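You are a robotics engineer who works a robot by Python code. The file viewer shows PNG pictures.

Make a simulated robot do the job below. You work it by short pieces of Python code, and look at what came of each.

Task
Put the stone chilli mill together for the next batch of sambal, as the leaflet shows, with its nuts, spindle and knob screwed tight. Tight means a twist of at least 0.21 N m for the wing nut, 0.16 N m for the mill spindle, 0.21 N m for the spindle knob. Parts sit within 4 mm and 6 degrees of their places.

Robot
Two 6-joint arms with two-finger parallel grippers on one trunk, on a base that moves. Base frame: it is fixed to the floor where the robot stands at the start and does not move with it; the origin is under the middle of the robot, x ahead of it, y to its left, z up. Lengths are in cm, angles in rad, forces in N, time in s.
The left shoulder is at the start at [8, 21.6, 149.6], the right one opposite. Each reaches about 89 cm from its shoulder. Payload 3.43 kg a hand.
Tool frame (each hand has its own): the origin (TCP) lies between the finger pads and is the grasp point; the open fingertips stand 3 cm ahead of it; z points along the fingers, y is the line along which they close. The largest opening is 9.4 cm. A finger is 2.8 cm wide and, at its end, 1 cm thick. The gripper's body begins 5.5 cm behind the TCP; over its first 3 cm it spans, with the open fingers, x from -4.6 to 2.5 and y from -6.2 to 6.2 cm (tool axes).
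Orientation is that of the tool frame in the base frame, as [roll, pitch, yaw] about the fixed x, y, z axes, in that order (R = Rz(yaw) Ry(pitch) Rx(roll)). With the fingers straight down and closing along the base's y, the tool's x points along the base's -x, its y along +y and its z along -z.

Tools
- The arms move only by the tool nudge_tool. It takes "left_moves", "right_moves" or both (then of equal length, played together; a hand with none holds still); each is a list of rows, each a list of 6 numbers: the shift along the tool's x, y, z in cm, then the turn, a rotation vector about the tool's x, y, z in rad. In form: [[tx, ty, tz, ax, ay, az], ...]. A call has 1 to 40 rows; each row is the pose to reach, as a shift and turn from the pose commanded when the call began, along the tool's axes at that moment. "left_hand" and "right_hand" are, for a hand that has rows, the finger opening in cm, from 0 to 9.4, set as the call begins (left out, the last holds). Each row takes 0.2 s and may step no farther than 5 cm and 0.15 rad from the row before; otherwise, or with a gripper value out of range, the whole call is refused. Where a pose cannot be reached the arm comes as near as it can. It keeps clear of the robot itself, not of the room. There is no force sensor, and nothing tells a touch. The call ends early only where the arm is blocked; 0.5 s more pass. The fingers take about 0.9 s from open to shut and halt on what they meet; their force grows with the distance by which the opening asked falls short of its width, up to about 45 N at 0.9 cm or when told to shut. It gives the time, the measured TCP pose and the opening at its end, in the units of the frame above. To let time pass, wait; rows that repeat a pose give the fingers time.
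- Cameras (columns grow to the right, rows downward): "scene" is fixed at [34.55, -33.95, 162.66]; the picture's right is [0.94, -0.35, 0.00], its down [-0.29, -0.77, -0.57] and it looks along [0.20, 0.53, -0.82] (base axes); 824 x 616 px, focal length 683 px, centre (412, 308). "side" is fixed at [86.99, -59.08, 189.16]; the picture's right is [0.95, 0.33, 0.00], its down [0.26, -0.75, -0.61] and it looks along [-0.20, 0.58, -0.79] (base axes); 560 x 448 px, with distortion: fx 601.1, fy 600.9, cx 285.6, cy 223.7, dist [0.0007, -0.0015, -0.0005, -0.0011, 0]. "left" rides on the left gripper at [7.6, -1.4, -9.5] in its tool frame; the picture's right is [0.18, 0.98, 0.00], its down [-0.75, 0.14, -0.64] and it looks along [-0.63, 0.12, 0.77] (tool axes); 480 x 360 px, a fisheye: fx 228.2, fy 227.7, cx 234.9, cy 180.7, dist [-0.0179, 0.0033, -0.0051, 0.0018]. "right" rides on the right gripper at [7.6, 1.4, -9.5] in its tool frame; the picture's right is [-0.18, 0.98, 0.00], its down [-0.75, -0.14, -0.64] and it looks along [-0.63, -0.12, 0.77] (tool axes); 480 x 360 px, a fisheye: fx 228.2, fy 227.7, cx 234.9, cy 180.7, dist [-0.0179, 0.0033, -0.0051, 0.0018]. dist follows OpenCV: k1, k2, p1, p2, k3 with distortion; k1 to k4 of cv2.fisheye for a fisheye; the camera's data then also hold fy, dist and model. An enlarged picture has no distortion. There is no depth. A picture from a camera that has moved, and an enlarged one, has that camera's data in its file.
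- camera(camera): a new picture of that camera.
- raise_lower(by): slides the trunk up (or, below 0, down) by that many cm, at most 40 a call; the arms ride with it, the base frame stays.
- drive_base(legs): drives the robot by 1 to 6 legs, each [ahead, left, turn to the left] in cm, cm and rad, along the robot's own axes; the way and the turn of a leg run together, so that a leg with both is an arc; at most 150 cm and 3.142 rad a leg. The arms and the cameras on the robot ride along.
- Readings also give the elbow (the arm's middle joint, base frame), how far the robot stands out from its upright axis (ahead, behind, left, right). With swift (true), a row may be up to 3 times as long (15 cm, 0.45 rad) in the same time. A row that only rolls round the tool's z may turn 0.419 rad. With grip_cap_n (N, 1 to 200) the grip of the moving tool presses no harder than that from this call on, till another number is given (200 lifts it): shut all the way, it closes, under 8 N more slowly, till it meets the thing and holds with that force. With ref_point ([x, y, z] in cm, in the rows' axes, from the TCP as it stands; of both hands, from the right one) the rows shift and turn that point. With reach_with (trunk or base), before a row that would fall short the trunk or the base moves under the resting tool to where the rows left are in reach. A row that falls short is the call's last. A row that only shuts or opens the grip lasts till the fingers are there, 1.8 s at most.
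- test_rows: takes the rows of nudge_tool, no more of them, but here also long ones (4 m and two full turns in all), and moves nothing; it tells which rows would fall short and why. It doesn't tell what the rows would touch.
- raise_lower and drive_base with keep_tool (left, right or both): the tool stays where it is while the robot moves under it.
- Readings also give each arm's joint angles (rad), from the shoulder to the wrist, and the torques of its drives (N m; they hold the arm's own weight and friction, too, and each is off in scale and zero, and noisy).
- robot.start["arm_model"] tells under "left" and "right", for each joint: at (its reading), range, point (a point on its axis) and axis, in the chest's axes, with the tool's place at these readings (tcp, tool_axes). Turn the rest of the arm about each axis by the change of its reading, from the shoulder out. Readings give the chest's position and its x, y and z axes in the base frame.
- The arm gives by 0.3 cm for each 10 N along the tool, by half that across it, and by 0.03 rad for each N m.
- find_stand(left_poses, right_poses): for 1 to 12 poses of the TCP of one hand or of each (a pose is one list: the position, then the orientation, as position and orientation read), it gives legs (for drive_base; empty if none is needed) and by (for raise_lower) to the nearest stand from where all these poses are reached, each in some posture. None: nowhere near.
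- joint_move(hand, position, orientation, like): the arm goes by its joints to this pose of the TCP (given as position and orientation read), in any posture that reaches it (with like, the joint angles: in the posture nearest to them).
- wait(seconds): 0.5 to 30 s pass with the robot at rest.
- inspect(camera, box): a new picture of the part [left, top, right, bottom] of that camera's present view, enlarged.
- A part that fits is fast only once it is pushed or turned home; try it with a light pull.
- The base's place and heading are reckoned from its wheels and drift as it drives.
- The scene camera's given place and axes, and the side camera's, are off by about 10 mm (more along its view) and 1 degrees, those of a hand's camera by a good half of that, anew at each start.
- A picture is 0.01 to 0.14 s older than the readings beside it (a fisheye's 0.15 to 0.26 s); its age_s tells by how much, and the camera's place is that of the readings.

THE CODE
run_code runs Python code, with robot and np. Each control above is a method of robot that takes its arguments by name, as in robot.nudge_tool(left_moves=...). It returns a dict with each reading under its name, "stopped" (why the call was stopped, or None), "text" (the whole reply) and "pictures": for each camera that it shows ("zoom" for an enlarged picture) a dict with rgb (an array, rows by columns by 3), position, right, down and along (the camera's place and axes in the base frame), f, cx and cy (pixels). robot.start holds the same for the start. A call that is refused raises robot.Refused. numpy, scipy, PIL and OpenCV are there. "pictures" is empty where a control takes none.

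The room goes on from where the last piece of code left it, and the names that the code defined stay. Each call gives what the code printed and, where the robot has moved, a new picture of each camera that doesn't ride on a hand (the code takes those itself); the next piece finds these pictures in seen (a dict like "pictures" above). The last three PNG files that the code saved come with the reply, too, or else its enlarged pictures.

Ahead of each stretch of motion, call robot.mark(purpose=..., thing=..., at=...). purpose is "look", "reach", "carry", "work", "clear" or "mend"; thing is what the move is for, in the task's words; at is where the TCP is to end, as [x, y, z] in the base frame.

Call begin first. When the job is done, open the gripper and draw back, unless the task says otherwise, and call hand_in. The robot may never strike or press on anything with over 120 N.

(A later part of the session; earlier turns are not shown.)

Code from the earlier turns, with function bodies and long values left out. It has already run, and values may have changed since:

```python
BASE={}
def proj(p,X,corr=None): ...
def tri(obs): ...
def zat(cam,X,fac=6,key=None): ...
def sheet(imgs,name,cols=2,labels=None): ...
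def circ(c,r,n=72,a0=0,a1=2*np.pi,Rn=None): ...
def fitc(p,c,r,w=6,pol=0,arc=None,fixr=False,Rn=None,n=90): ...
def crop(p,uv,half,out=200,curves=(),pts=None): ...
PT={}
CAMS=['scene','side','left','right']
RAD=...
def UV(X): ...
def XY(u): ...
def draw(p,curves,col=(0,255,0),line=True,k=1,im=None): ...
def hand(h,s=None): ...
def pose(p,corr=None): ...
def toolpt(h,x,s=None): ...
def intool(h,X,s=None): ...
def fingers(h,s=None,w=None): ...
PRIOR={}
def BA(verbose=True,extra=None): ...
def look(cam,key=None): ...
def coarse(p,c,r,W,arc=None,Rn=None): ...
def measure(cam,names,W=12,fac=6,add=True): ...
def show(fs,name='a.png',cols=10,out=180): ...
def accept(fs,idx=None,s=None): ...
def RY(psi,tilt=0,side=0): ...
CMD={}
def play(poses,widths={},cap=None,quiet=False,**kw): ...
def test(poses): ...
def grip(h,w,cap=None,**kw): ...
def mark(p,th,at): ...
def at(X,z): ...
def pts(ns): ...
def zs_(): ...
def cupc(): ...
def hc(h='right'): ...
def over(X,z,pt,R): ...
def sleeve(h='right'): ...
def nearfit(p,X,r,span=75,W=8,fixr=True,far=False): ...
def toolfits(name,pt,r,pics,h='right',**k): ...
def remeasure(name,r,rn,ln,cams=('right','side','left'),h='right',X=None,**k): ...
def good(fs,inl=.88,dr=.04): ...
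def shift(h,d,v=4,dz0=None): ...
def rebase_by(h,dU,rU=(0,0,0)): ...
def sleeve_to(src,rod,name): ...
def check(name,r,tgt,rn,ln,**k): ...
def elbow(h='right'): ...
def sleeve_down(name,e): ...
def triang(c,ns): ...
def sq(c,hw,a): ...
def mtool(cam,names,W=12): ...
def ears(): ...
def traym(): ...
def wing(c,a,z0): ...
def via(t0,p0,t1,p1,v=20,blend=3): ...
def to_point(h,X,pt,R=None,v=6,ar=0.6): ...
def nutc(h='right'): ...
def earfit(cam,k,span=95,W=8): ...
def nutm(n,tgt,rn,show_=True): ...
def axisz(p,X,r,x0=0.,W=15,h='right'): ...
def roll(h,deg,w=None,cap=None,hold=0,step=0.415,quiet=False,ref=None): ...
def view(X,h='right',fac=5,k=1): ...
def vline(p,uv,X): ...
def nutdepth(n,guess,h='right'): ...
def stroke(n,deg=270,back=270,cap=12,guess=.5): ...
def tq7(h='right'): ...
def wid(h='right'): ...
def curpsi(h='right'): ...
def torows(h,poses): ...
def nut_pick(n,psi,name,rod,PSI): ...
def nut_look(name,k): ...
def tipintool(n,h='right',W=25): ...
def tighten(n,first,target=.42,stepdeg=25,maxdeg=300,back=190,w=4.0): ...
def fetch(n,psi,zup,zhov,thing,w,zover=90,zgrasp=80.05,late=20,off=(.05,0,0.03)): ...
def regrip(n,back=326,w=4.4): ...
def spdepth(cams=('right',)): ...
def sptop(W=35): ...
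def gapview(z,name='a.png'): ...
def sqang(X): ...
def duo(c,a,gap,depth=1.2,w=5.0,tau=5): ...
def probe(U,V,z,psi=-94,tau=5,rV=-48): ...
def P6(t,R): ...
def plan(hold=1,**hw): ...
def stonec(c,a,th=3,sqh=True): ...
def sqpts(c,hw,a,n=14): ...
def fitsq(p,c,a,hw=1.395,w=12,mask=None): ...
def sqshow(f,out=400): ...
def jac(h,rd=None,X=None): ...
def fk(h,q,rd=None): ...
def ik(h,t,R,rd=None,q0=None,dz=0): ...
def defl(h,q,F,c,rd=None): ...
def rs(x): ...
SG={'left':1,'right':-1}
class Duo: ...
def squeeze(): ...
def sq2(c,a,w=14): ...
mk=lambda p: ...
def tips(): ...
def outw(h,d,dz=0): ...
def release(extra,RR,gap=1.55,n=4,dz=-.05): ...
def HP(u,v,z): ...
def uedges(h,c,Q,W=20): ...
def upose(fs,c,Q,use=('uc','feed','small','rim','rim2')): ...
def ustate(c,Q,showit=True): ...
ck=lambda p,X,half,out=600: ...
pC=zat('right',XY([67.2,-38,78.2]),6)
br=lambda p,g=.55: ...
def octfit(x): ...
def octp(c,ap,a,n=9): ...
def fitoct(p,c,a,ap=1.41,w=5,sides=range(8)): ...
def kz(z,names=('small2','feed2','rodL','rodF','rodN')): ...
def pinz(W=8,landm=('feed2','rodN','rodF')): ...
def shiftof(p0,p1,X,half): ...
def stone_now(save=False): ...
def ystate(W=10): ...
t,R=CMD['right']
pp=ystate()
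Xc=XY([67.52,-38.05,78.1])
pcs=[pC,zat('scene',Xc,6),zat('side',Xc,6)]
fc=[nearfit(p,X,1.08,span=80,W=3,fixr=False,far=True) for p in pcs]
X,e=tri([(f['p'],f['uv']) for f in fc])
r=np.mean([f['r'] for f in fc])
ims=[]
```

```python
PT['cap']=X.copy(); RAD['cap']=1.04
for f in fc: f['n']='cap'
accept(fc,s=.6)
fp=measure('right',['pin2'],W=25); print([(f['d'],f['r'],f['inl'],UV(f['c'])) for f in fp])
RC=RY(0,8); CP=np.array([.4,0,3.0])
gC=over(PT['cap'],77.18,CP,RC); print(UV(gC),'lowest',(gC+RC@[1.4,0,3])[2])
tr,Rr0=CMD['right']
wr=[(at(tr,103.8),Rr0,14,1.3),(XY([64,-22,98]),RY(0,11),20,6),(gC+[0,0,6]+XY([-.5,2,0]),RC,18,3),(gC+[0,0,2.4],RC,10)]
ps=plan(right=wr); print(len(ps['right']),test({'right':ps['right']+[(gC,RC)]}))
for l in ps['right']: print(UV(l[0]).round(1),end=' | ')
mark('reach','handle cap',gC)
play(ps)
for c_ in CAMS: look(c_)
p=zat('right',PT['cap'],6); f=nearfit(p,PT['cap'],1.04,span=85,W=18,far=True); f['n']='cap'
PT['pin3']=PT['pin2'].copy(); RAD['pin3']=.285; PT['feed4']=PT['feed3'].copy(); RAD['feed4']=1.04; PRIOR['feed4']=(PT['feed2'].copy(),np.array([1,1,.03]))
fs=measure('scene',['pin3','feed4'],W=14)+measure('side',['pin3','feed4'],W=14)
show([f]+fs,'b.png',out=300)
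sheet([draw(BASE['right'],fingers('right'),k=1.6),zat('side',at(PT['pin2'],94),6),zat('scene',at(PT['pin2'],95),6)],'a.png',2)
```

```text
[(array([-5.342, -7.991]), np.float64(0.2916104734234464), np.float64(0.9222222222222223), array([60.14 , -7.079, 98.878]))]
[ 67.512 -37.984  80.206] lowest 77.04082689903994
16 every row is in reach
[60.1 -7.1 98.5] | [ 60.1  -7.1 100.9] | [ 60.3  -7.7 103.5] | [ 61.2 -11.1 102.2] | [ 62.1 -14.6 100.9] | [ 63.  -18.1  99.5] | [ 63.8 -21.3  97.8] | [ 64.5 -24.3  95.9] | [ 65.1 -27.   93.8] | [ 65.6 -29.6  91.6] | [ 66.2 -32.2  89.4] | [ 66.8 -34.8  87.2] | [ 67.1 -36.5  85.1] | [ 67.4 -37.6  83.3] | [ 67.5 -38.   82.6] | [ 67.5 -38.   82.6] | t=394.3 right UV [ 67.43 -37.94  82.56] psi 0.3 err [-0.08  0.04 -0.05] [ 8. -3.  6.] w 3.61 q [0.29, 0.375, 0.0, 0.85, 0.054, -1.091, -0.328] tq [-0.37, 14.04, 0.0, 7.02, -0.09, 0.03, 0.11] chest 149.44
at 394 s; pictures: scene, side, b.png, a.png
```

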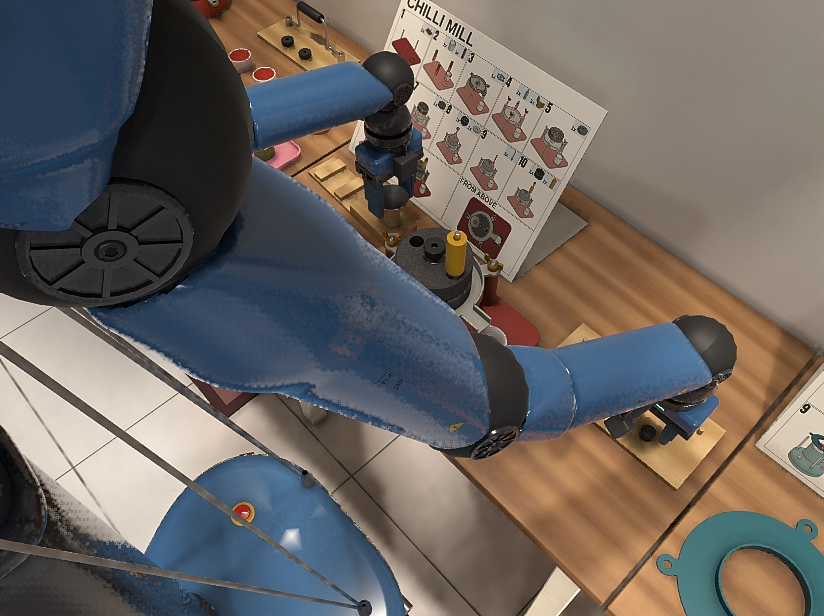

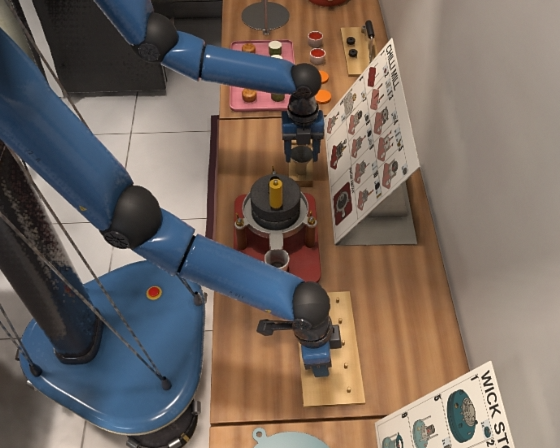

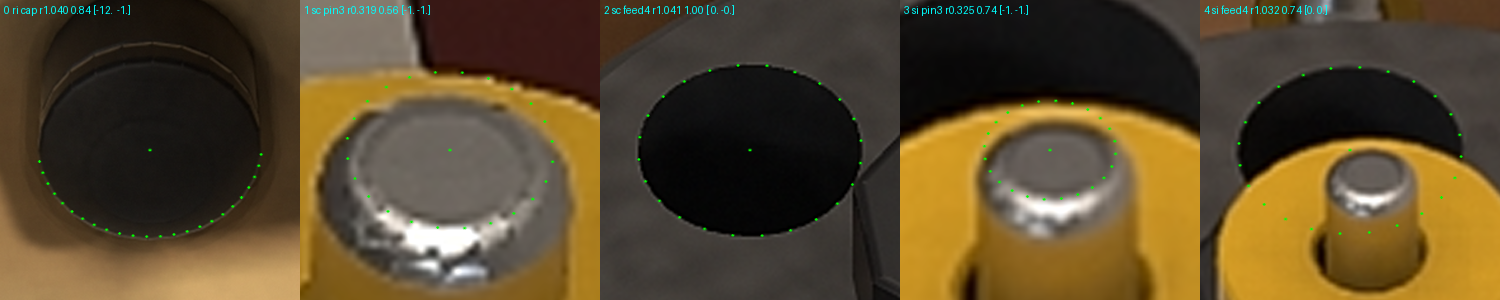

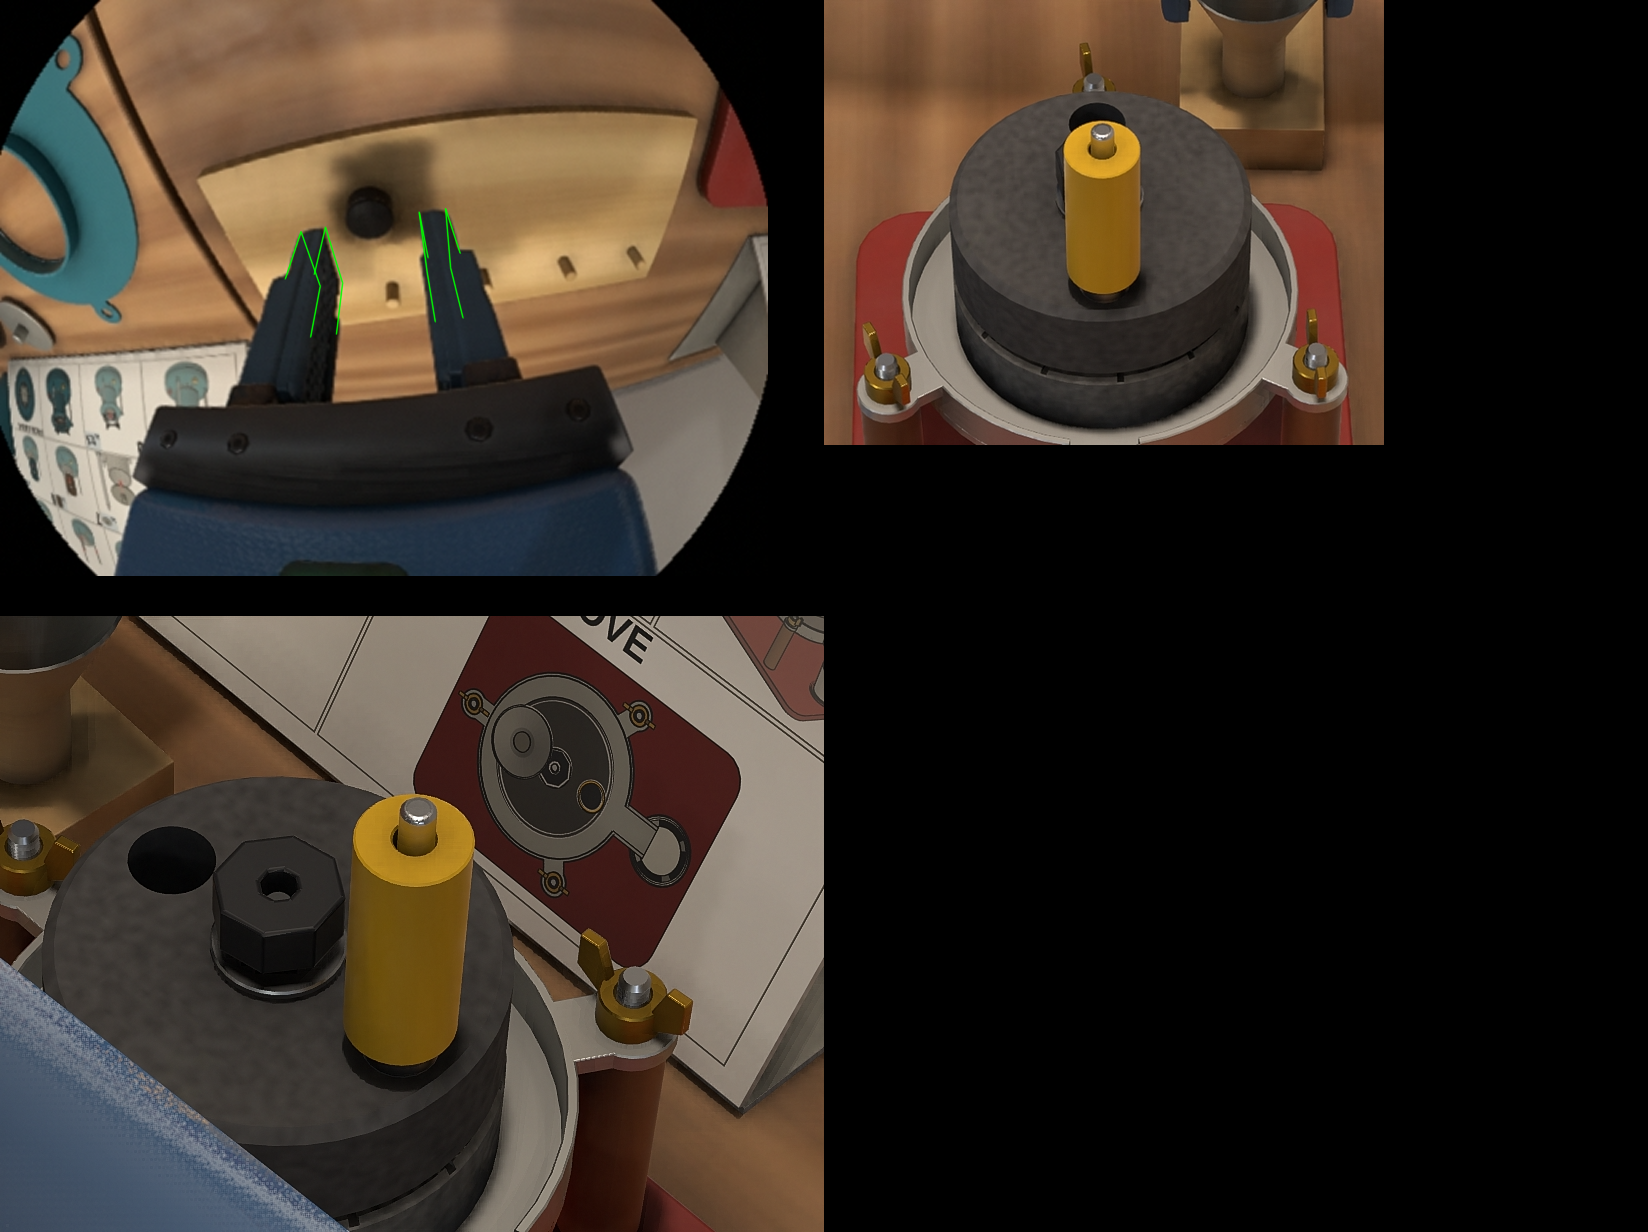

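```python
for g,off in((fs[0],(-3,17)),(fs[2],(2,8))):
    k=np.abs(proj(g['p'],circ(g['c'],g['r']))-g['uv'])[:,0].max()/{'scene':103,'side':66}[g['p']['cam']]; g['uv']=g['uv']+np.array(off)*k
accept(fs,s=.7); accept([f],s=.6)
PT['ytop']=at(PT['pin2'],97.68); RAD['ytop']=1.29; fy=measure('scene',['ytop'],W=8)+measure('side',['ytop'],W=8); accept(fy,s=.7); print([(round(g['r'],3),round(g['inl'],2)) for g in fy])
BA(False); hc('right'); pts(['pin3','feed4','ytop','cap'])
w=to_point('right',at(PT['cap'],77.2),CP,RC,4,ar=.6)
ps=plan(right=[(at(w[0],81.9),w[1],4,.3),w]); print(test(ps)); play(ps)
grip('right',0)
look('right'); p=zat('right',PT['cap'],6); f=nearfit(p,PT['cap'],1.04,span=70,W=18,far=True); fb=nearfit(p,at(f['c'],76.92),1.04,span=60,W=5)
print('rim in tool',intool('right',f['c']),f['inl'],'bottom',intool('right',fb['c']),fb['inl'])
q=dict(p); q['rgb']=br(p,.55); sheet([draw(q,[circ(f['c'],1.04),circ(fb['c'],1.04)],k=1.6)],'a.png',1)
```

```text
[(np.float64(1.297), np.float64(0.99)), (np.float64(1.297), np.float64(0.98))]
hand-cmd right [-0.005  0.213 -0.128] [ 6.9 -1.3  6.3]
pin3 UV [60.277 -7.023 98.831] [0.022 0.04  0.048]
feed4 UV [60.25   0.595 90.586] [0.02  0.032 0.026]
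ytop UV [60.276 -6.956 97.728] [0.022 0.04  0.049]
cap UV [ 67.532 -37.991  78.035] [0.025 0.024 0.043]
every row is in reach
t=395.4 right UV [ 67.76 -38.04  80.22] psi -0.2 err [ 0.25  0.17 -0.13] [5. 6. 1.] w 3.61 q [0.29, 0.449, 0.0, 0.646, 0.049, -0.965, -0.323] tq [0.29, 14.72, -0.55, 6.18, -0.05, -0.01, 0.04] chest 149.44
t=396.2 right UV [ 67.53 -38.09  80.4 ] psi -0.2 err [0.02 0.12 0.05] [5. 6. 1.] w 1.99 q [0.288, 0.445, 0.0, 0.654, 0.049, -0.97, -0.321] tq [0.2, 15.53, -0.17, 6.41, 0.01, 0.06, 0.07] chest 149.44
rim in tool [ 0.272 -0.036  2.271] 0.8777777777777778 bottom [ 0.452 -0.032  3.372] 0.9666666666666667
at 396 s; pictures: scene, side, a.png
```

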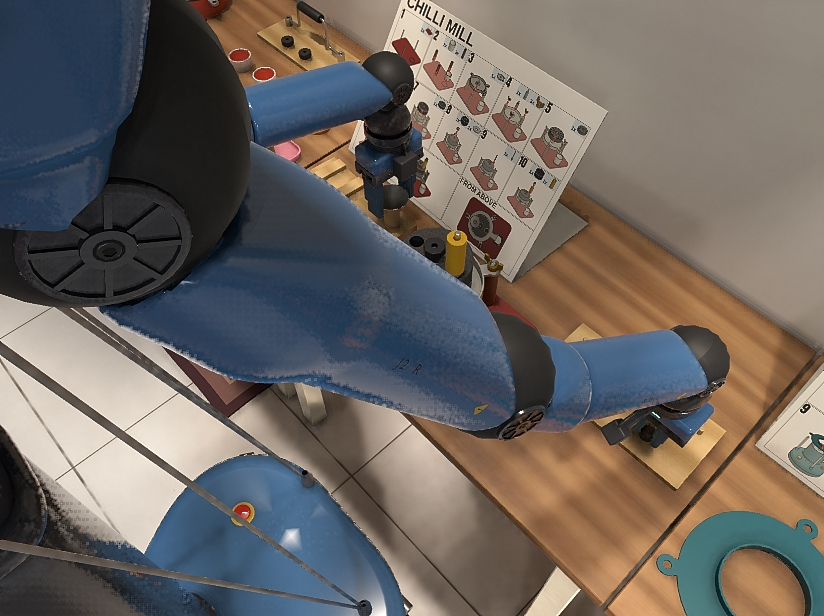

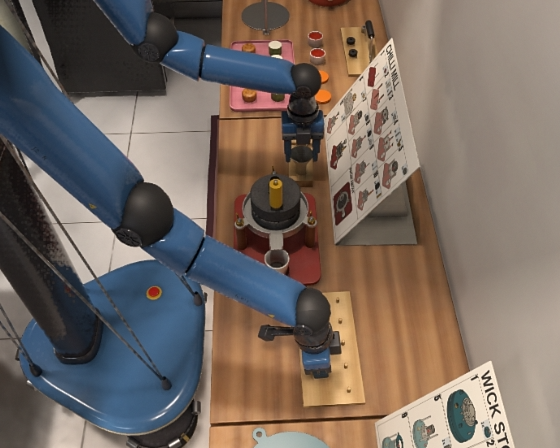

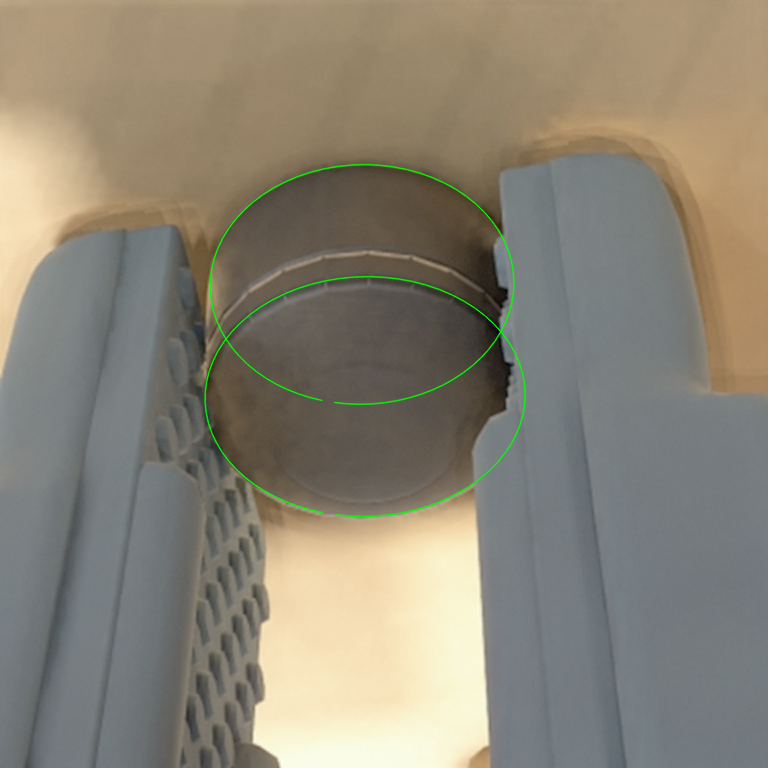

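```python
CB=np.array([.48,-.025,3.31]); PT['@Rcb']=CB.copy(); RAD['@Rcb']=1.04; PRIOR['@Rcb']=(CB.copy(),.1); CAX=hand('right')[1].T@[0,0,-1]
tr,Rr0=CMD['right']; rebase_by('right',[.02,.12,-.03]); 
w1=(over(PT['pin3'],100.8,CB,RC),RC,16,.8); w2=(over(PT['pin3'],99.42,CB,RC)+XY([.08,0,.03]),RC,4)
wr=[(at(CMD['right'][0]+XY([-1,3,0]),90),RC,18,4),(XY([62.8,-16,103.5]),RC,20,4),w1,w2]
ps=plan(right=wr); print(len(ps['right']),test(ps))
for l in ps['right']: print(UV(l[0]+l[1]@CB).round(1),end=' | ')
mark('carry','handle cap',over(PT['pin3'],97.9,CB,RC))
play(ps)
for c_ in CAMS: look(c_)
fs=measure('right',['rodL','feed4','cup2'],W=25); show(fs,'b.png',out=220)
Xp=toolpt('right',CB); pp={c_:zat(c_,Xp,6) for c_ in('right','scene','side')}
sheet([crop(pp[c_],proj(pp[c_],Xp)[0],hw,640,[proj(pp[c_],circ(Xp,1.04,24)),proj(pp[c_],circ(PT['pin3'],.29,12))]) for c_,hw in(('right',200),('scene',110),('side',80))],'a.png',3)
```

```text
16 every row is in reach
[ 67.4 -37.9  77.7] | [ 67.2 -37.2  80. ] | [ 66.9 -36.2  83.2] | [ 66.5 -34.6  86.3] | [ 65.9 -32.   88.8] | [ 65.3 -29.   91. ] | [ 64.7 -26.   93.1] | [ 64.1 -22.9  95.3] | [ 63.5 -19.9  97.4] | [ 62.9 -16.8  99.3] | [ 62.1 -13.8 100.2] | [ 61.3 -10.8 100.5] | [ 60.6  -8.1 100.7] | [ 60.3  -7.  100. ] | [60.4 -7.  99.4] | [60.4 -7.  99.4] | t=399.7 right UV [ 60.26  -7.1  102.83] psi 0.4 err [-0.11 -0.1   0.04] [ 3. -3.  7.] w 1.98 q [-0.461, 0.157, 0.0, 1.812, -0.061, -1.838, 0.428] tq [-0.03, 11.31, 0.11, 7.71, -0.13, 0.1, 0.05] chest 149.44
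at 400 s; pictures: scene, side, b.png, a.png
```

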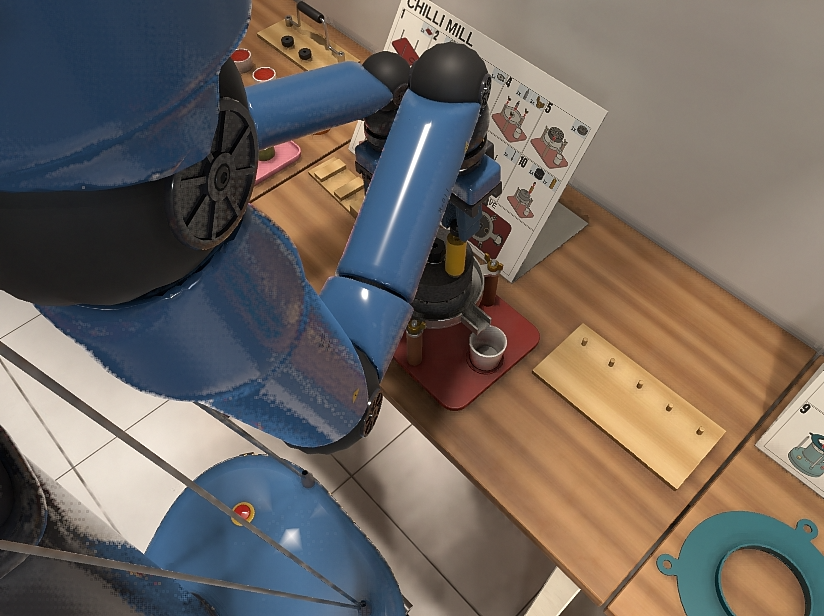

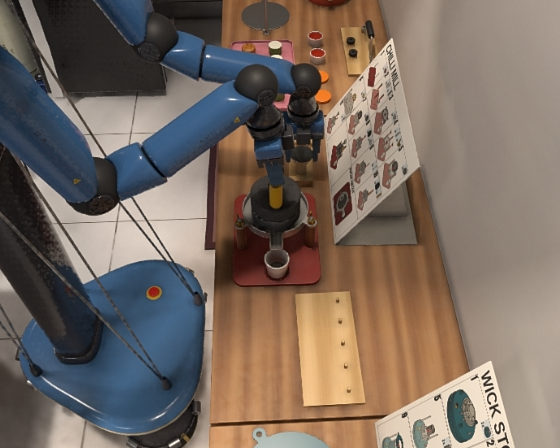

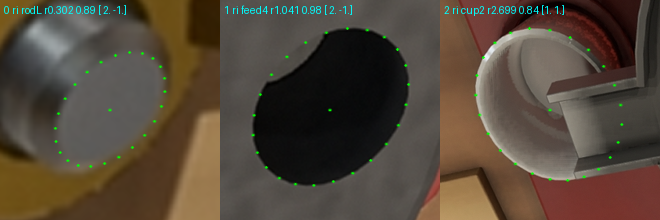

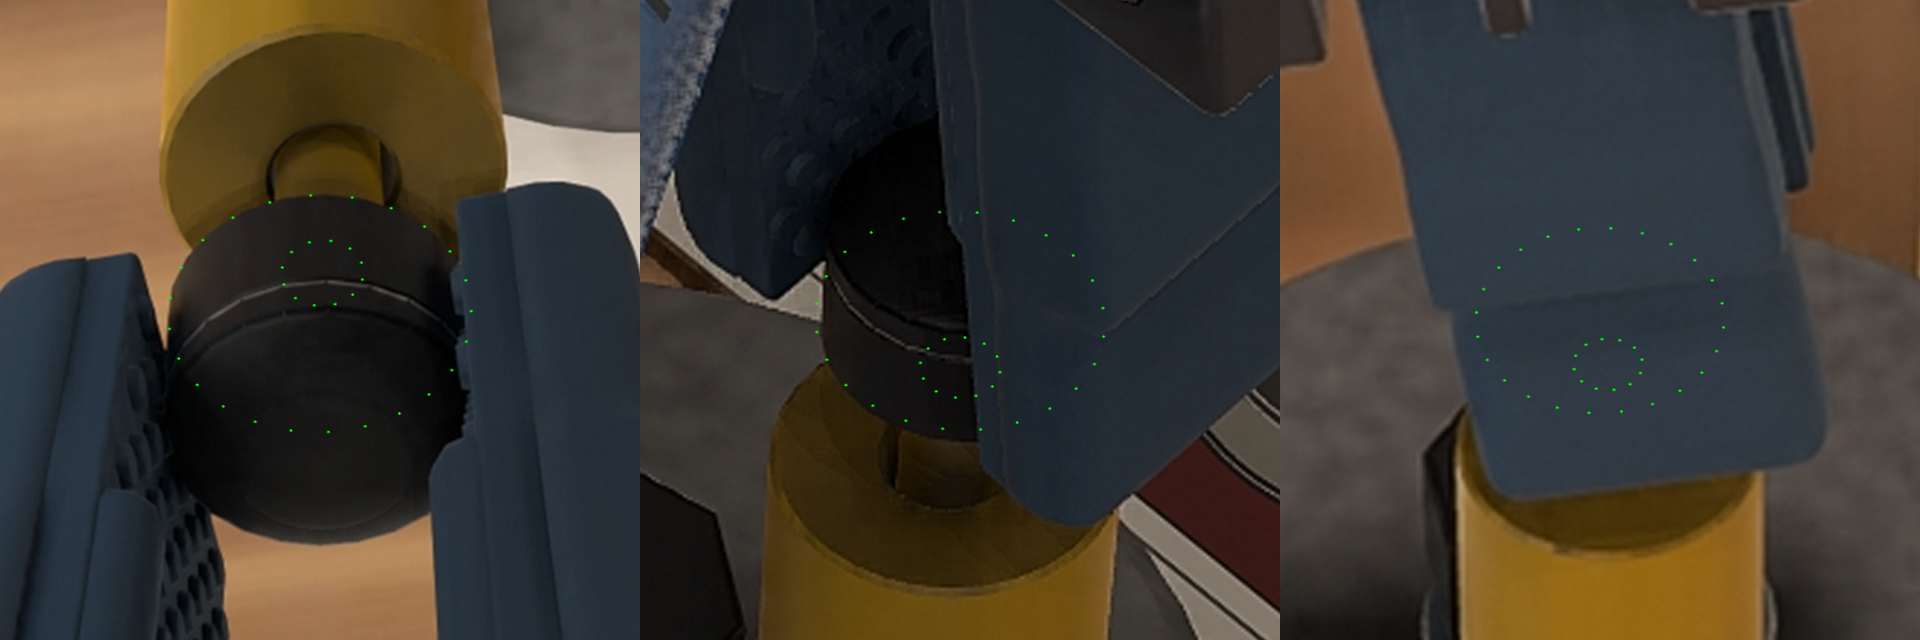

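```python
def brp(p,g=.55):
    q=dict(p); q['rgb']=br(p,g); q['key']=p['key']; q.pop('F',None); return q
def capfits(W=6):
    Xp=toolpt('right',PT['@Rcb']); pr_=zat('right',Xp,6); ps_=zat('scene',Xp,6); o=[]
    f=nearfit(pr_,Xp,1.04,span=55,W=W); f['n']='@Rcb'; o.append(f)
    t=pose(ps_)[1]; a=np.arctan2(t[1]-Xp[1],t[0]-Xp[0]); arc=(a-np.radians(80),a+np.radians(3))
    f=fitc(ps_,coarse(ps_,Xp,1.04,W,arc),1.04,w=3,arc=arc,fixr=True); f['n']='@Rcb'; f['d']=f['uv']-proj(ps_,Xp)[0]; o.append(f)
    return o,pr_,ps_
f2,pr_,ps_=capfits()
fy=nearfit(pr_,PT['ytop'],1.29,span=85,W=8); fy['n']='ytop'; fy2=nearfit(ps_,PT['ytop'],1.29,span=85,W=4); fy2['n']='ytop'
show(f2+[fy,fy2],'a.png',out=420)
```

```text
at 400 s; pictures: a.png
```

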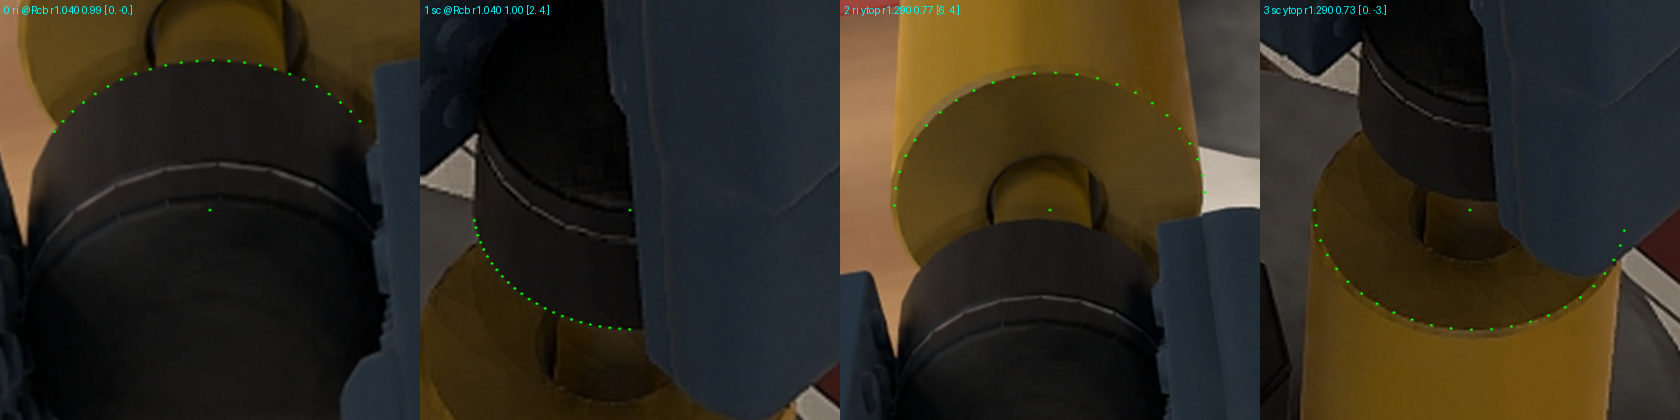

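```python
fy=nearfit(pr_,PT['ytop']+[0,0,.02],1.245,span=85,W=5); fy['n']='ytop'; print(fy['d'],fy['inl'])
accept(fs,s=.7); accept(f2,s=.7); accept([fy],s=1.5); BA(False); hc('right'); pts(['pin3','ytop'])
Xb=toolpt('right',PT['@Rcb']); print('cap bottom',UV(Xb),PT['@Rcb']); X,e=tri([(f['p'],f['uv']) for f in f2]); print(UV(X),e)
tgt=PT['pin3']*.7+PT['pin2']*.3
e=at(tgt,0)-at(Xb,0); print('corr',UV(e),'axis lean',UV(hand('right')[1]@CAX))
t,R=CMD['right']; dz=98.45-Xb[2]
play(plan(right=[(t+e+[0,0,-.15],R,1.5,.08),(t+e+[0,0,dz],R,2)]))
def capstate():
    for c_ in('right','scene','side'): look(c_)
    fs=measure('right',['rodL','feed4','cup2'],W=25); accept(fs,[i for i in good(fs,.8) if fs[i]['n']!='feed4'],s=.7); BA(False); hc('right')
    f2,pr_,ps_=capfits(W=10); X,e=tri([(f['p'],f['uv']) for f in f2]); print('cap bottom',UV(X),e,[round(f['inl'],2) for f in f2],'in tool',intool('right',X),'by hand',UV(toolpt('right',PT['@Rcb'])),'feed',[(UV(f['c']).round(2)) for f in fs if f['n']=='feed4'])
    Xp=toolpt('right',PT['@Rcb']); pd=zat('side',Xp,6)
    sheet([crop(brp(p,.7),proj(p,Xp)[0],hw,640,[proj(p,circ(X,1.04,24))]) for p,hw in((pr_,200),(ps_,110),(pd,80))],'a.png',3)
capstate()
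```

```text
[ 3.681 -0.216] 0.9555555555555556
hand-cmd right [-0.149 -0.078 -0.08 ] [ 4.3 -3.   5. ]
pin3 UV [60.278 -7.022 98.836] [0.022 0.039 0.048]
ytop UV [60.275 -6.954 97.728] [0.021 0.029 0.037]
cap bottom [60.239 -7.092 99.339] [ 0.465 -0.031  3.343]
[60.236 -7.093 99.333] [0.01 0.01]
corr [0.045 0.06  0.   ] axis lean [ 0.009  0.004 -1.   ]
t=400.6 right UV [ 60.31  -6.92 101.86] psi 0.4 err [-0.11  0.02 -0.05] [ 3. -3.  7.] w 1.98 q [-0.463, 0.154, 0.0, 1.787, -0.061, -1.812, 0.429] tq [0.31, 10.94, -0.25, 7.82, -0.08, 0.06, 0.08] chest 149.44
hand-cmd right [-0.125  0.038 -0.049] [ 3.3 -2.6  5.3]
cap bottom [60.345 -6.927 98.41 ] [0.017 0.017] [np.float64(0.9), np.float64(0.88)] in tool [ 0.436 -0.038  3.419] by hand [60.306 -6.919 98.482] feed [array([60.24,  0.56, 90.59])]
at 401 s; pictures: scene, side, a.png
```

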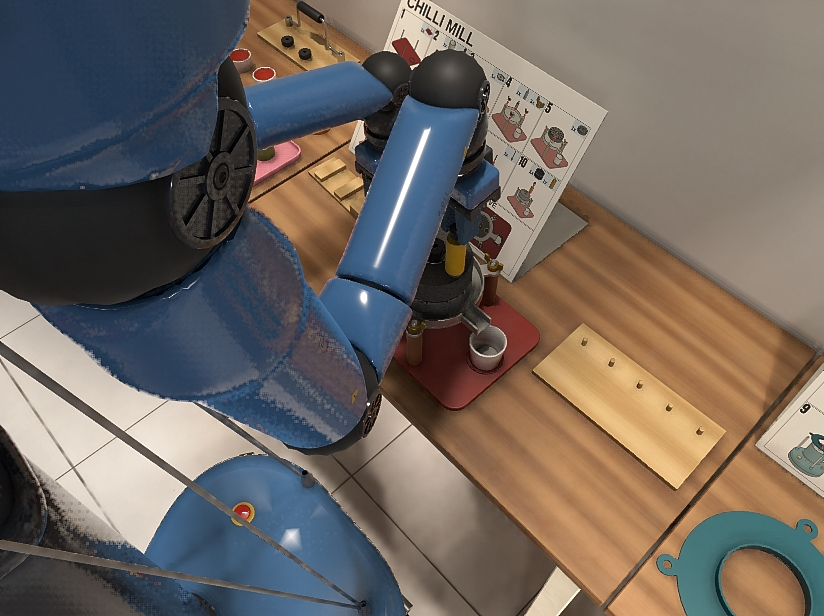

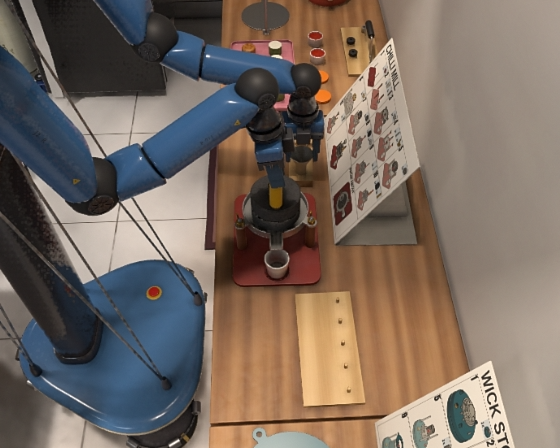

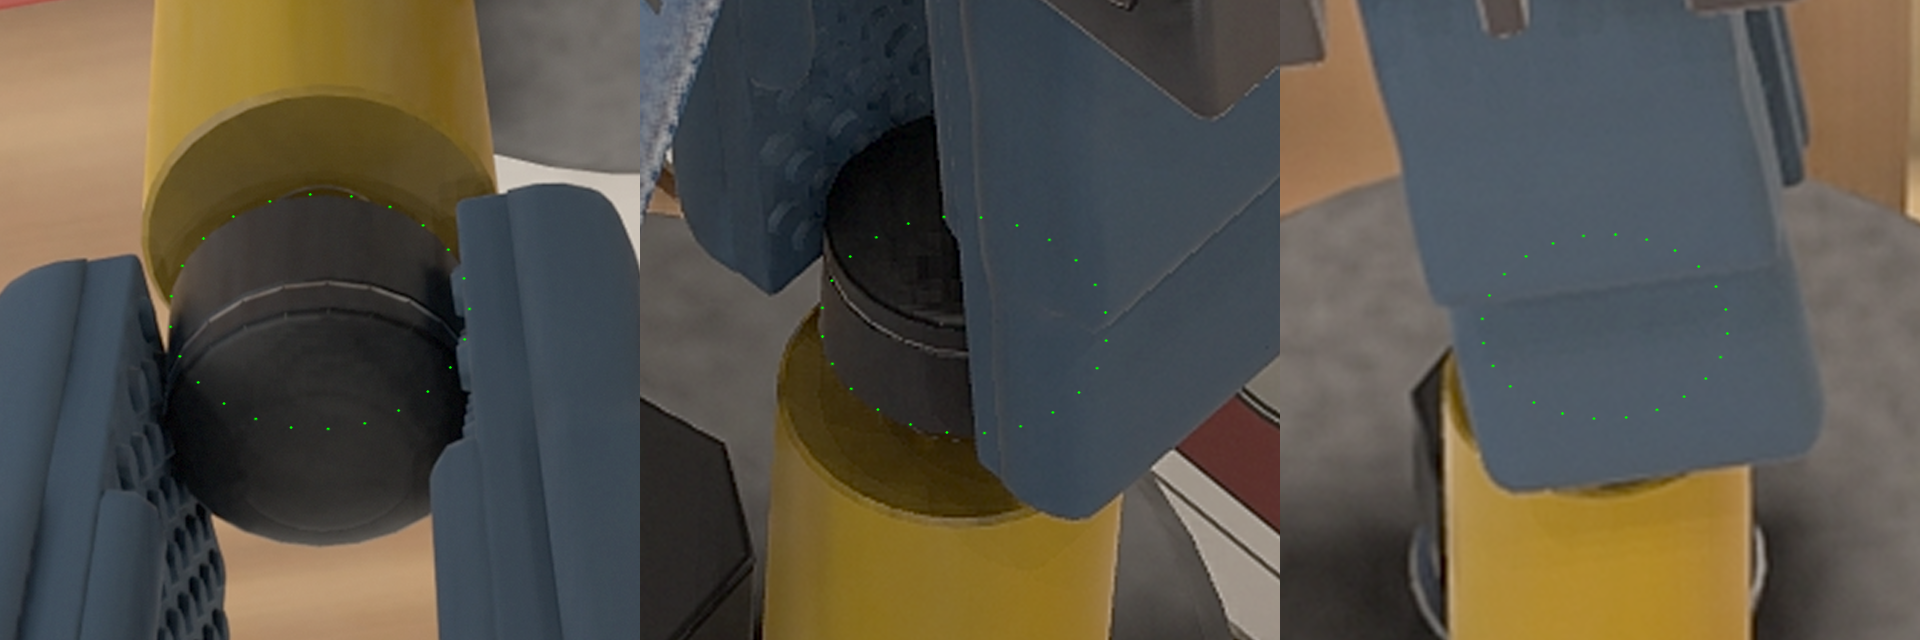

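```python
mark('work','handle cap',CMD['right'][0]-[0,0,.6])
t,R=CMD['right']; play(plan(right=[(t+XY([-.04,-.06,-1.0]),R,2)]))
capstate()
```

```text
t=401.5 right UV [ 60.25  -7.04 101.08] psi 0.1 err [-0.13 -0.04  0.17] [ 2. -6.  1.] w 1.98 q [-0.463, 0.148, 0.0, 1.772, -0.061, -1.787, 0.433] tq [-0.32, 8.29, 0.27, 5.22, 0.1, -0.09, 0.06] chest 149.43
hand-cmd right [-0.127 -0.002  0.159] [ 2.3 -5.9  2.8]
cap bottom [60.039 -6.971 97.867] [0.061 0.061] [np.float64(0.73), np.float64(0.84)] in tool [0.672 0.022 3.132] by hand [60.275 -7.022 97.689] feed [array([60.22,  0.53, 90.59])]
at 402 s; pictures: scene, side, a.png
```

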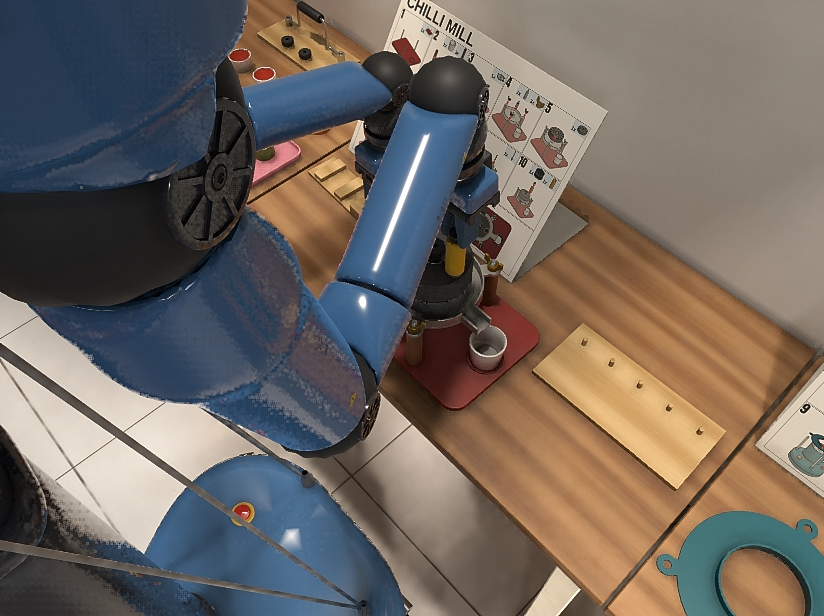

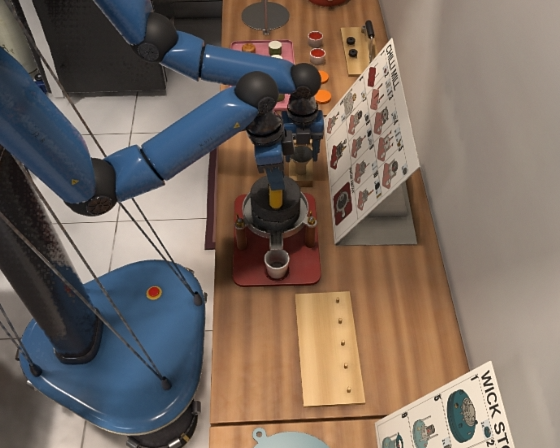

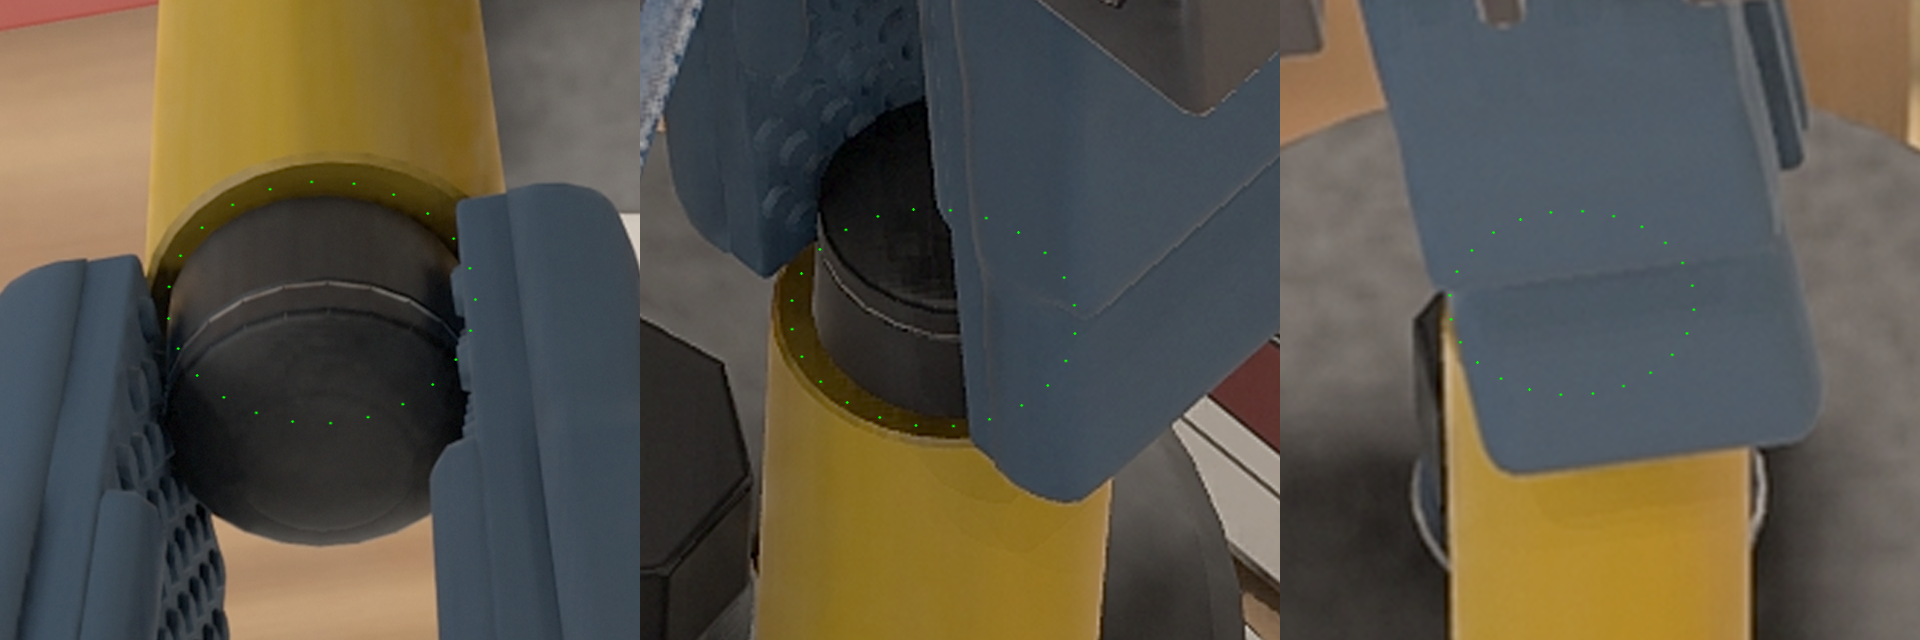

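```python
Xq=toolpt('right',PT['@Rcb']); q0=zat('right',Xq,6); s0=zat('scene',Xq,6)
t,R=CMD['right']; play(plan(right=[(t+XY([0,.02,-.6]),R,2)]))
for c_ in('right','scene','side'): look(c_)
q1=zat('right',toolpt('right',PT['@Rcb']),6); s1=zat('scene',Xq,6)
def gapview(qs,ss):
    ims=[]
    for p in qs: ims.append(crop(brp(p,.7),proj(p,toolpt('right',PT['@Rcb'],p['stop']))[0]+[0,-50],110,480))
    for p in ss: ims.append(crop(brp(p,.7),proj(p,Xq)[0],80,480))
    sheet(ims,'a.png',len(qs))
gapview([q0,q1],[s0,s1])
fl=measure('right',['rodL','cup2'],W=25); accept(fl,good(fl,.8),s=.7); BA(False); hc('right'); print(UV(toolpt('right',PT['@Rcb'])))
```

```text
t=402.3 right UV [ 60.25  -7.18 101.2 ] psi 0.2 err [-0.13 -0.2   0.89] [ 6. -6.  5.] w 1.98 q [-0.461, 0.15, 0.0, 1.765, -0.061, -1.784, 0.429] tq [-0.11, 4.43, 0.28, 1.64, 0.56, 0.08, 0.02] chest 149.62
hand-cmd right [-0.131 -0.058  0.827] [ 4.9 -5.9  5.2]
[60.271 -7.048 97.757]
at 402 s; pictures: scene, side, a.png
```

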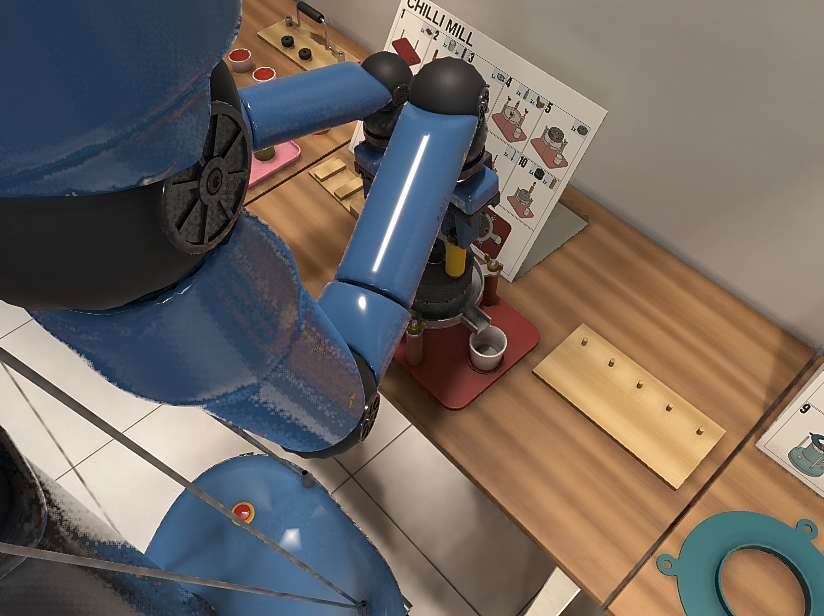

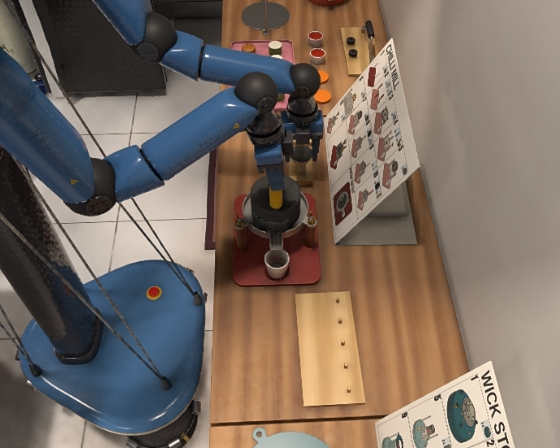

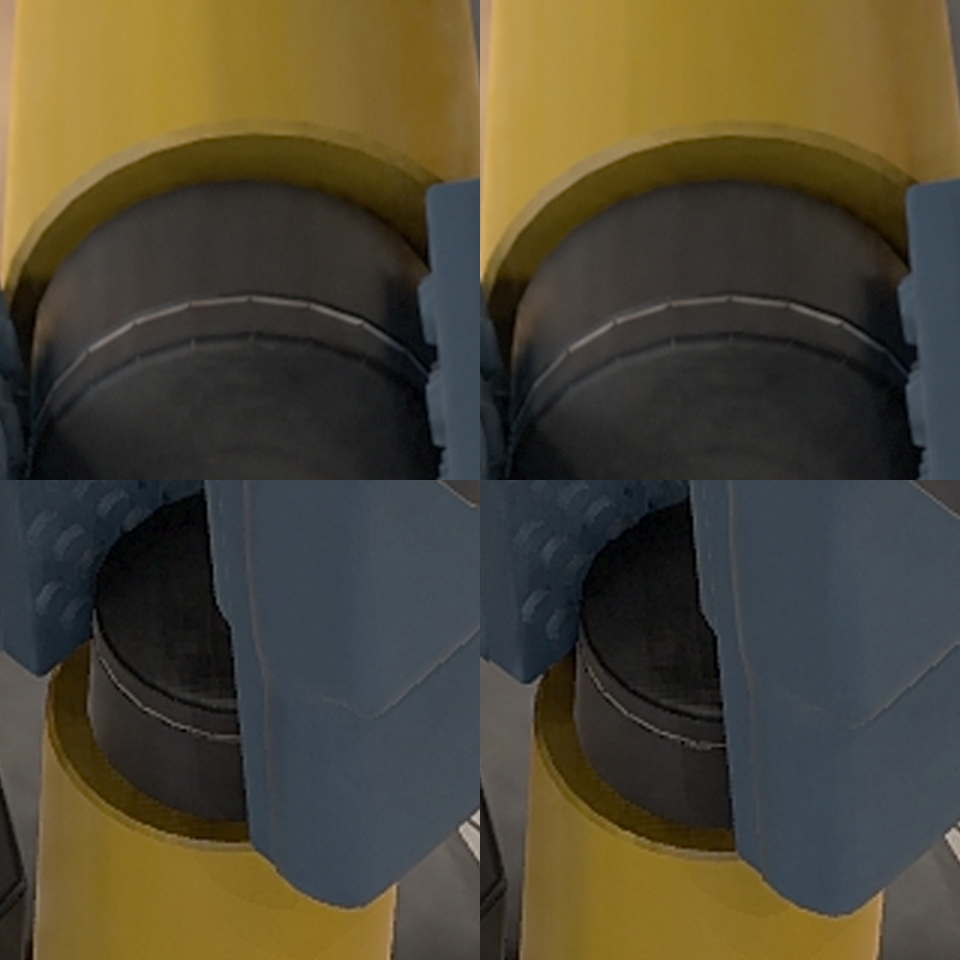

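```python
t,R=CMD['right']; play(plan(right=[(t+XY([0,0,1.2]),R,3.5)]))
for c_ in('right','scene','side'): look(c_)
q2=zat('right',toolpt('right',PT['@Rcb']),6); s2=zat('scene',Xq,6)
gapview([q1,q2],[s1,s2])
fl=measure('right',['rodL','cup2','feed4'],W=25); accept(fl,[i for i in good(fl,.8) if fl[i]['n']!='feed4'],s=.7); BA(False); hc('right'); print(UV(toolpt('right',PT['@Rcb'])),[UV(f['c']).round(2) for f in measure('right',['feed4'],W=25)])
```

```text
t=403.2 right UV [ 60.29  -7.05 101.38] psi 0.2 err [-0.09 -0.08 -0.13] [ 4. -0.  5.] w 1.98 q [-0.461, 0.15, 0.0, 1.775, -0.059, -1.798, 0.429] tq [0.09, 13.84, -0.4, 8.63, -0.2, 0.04, 0.16] chest 149.47
hand-cmd right [-0.114  0.003 -0.149] [3.8 0.3 5.5]
[60.268 -6.992 97.981] [array([60.26,  0.66, 90.59])]
at 403 s; pictures: scene, side, a.png
```

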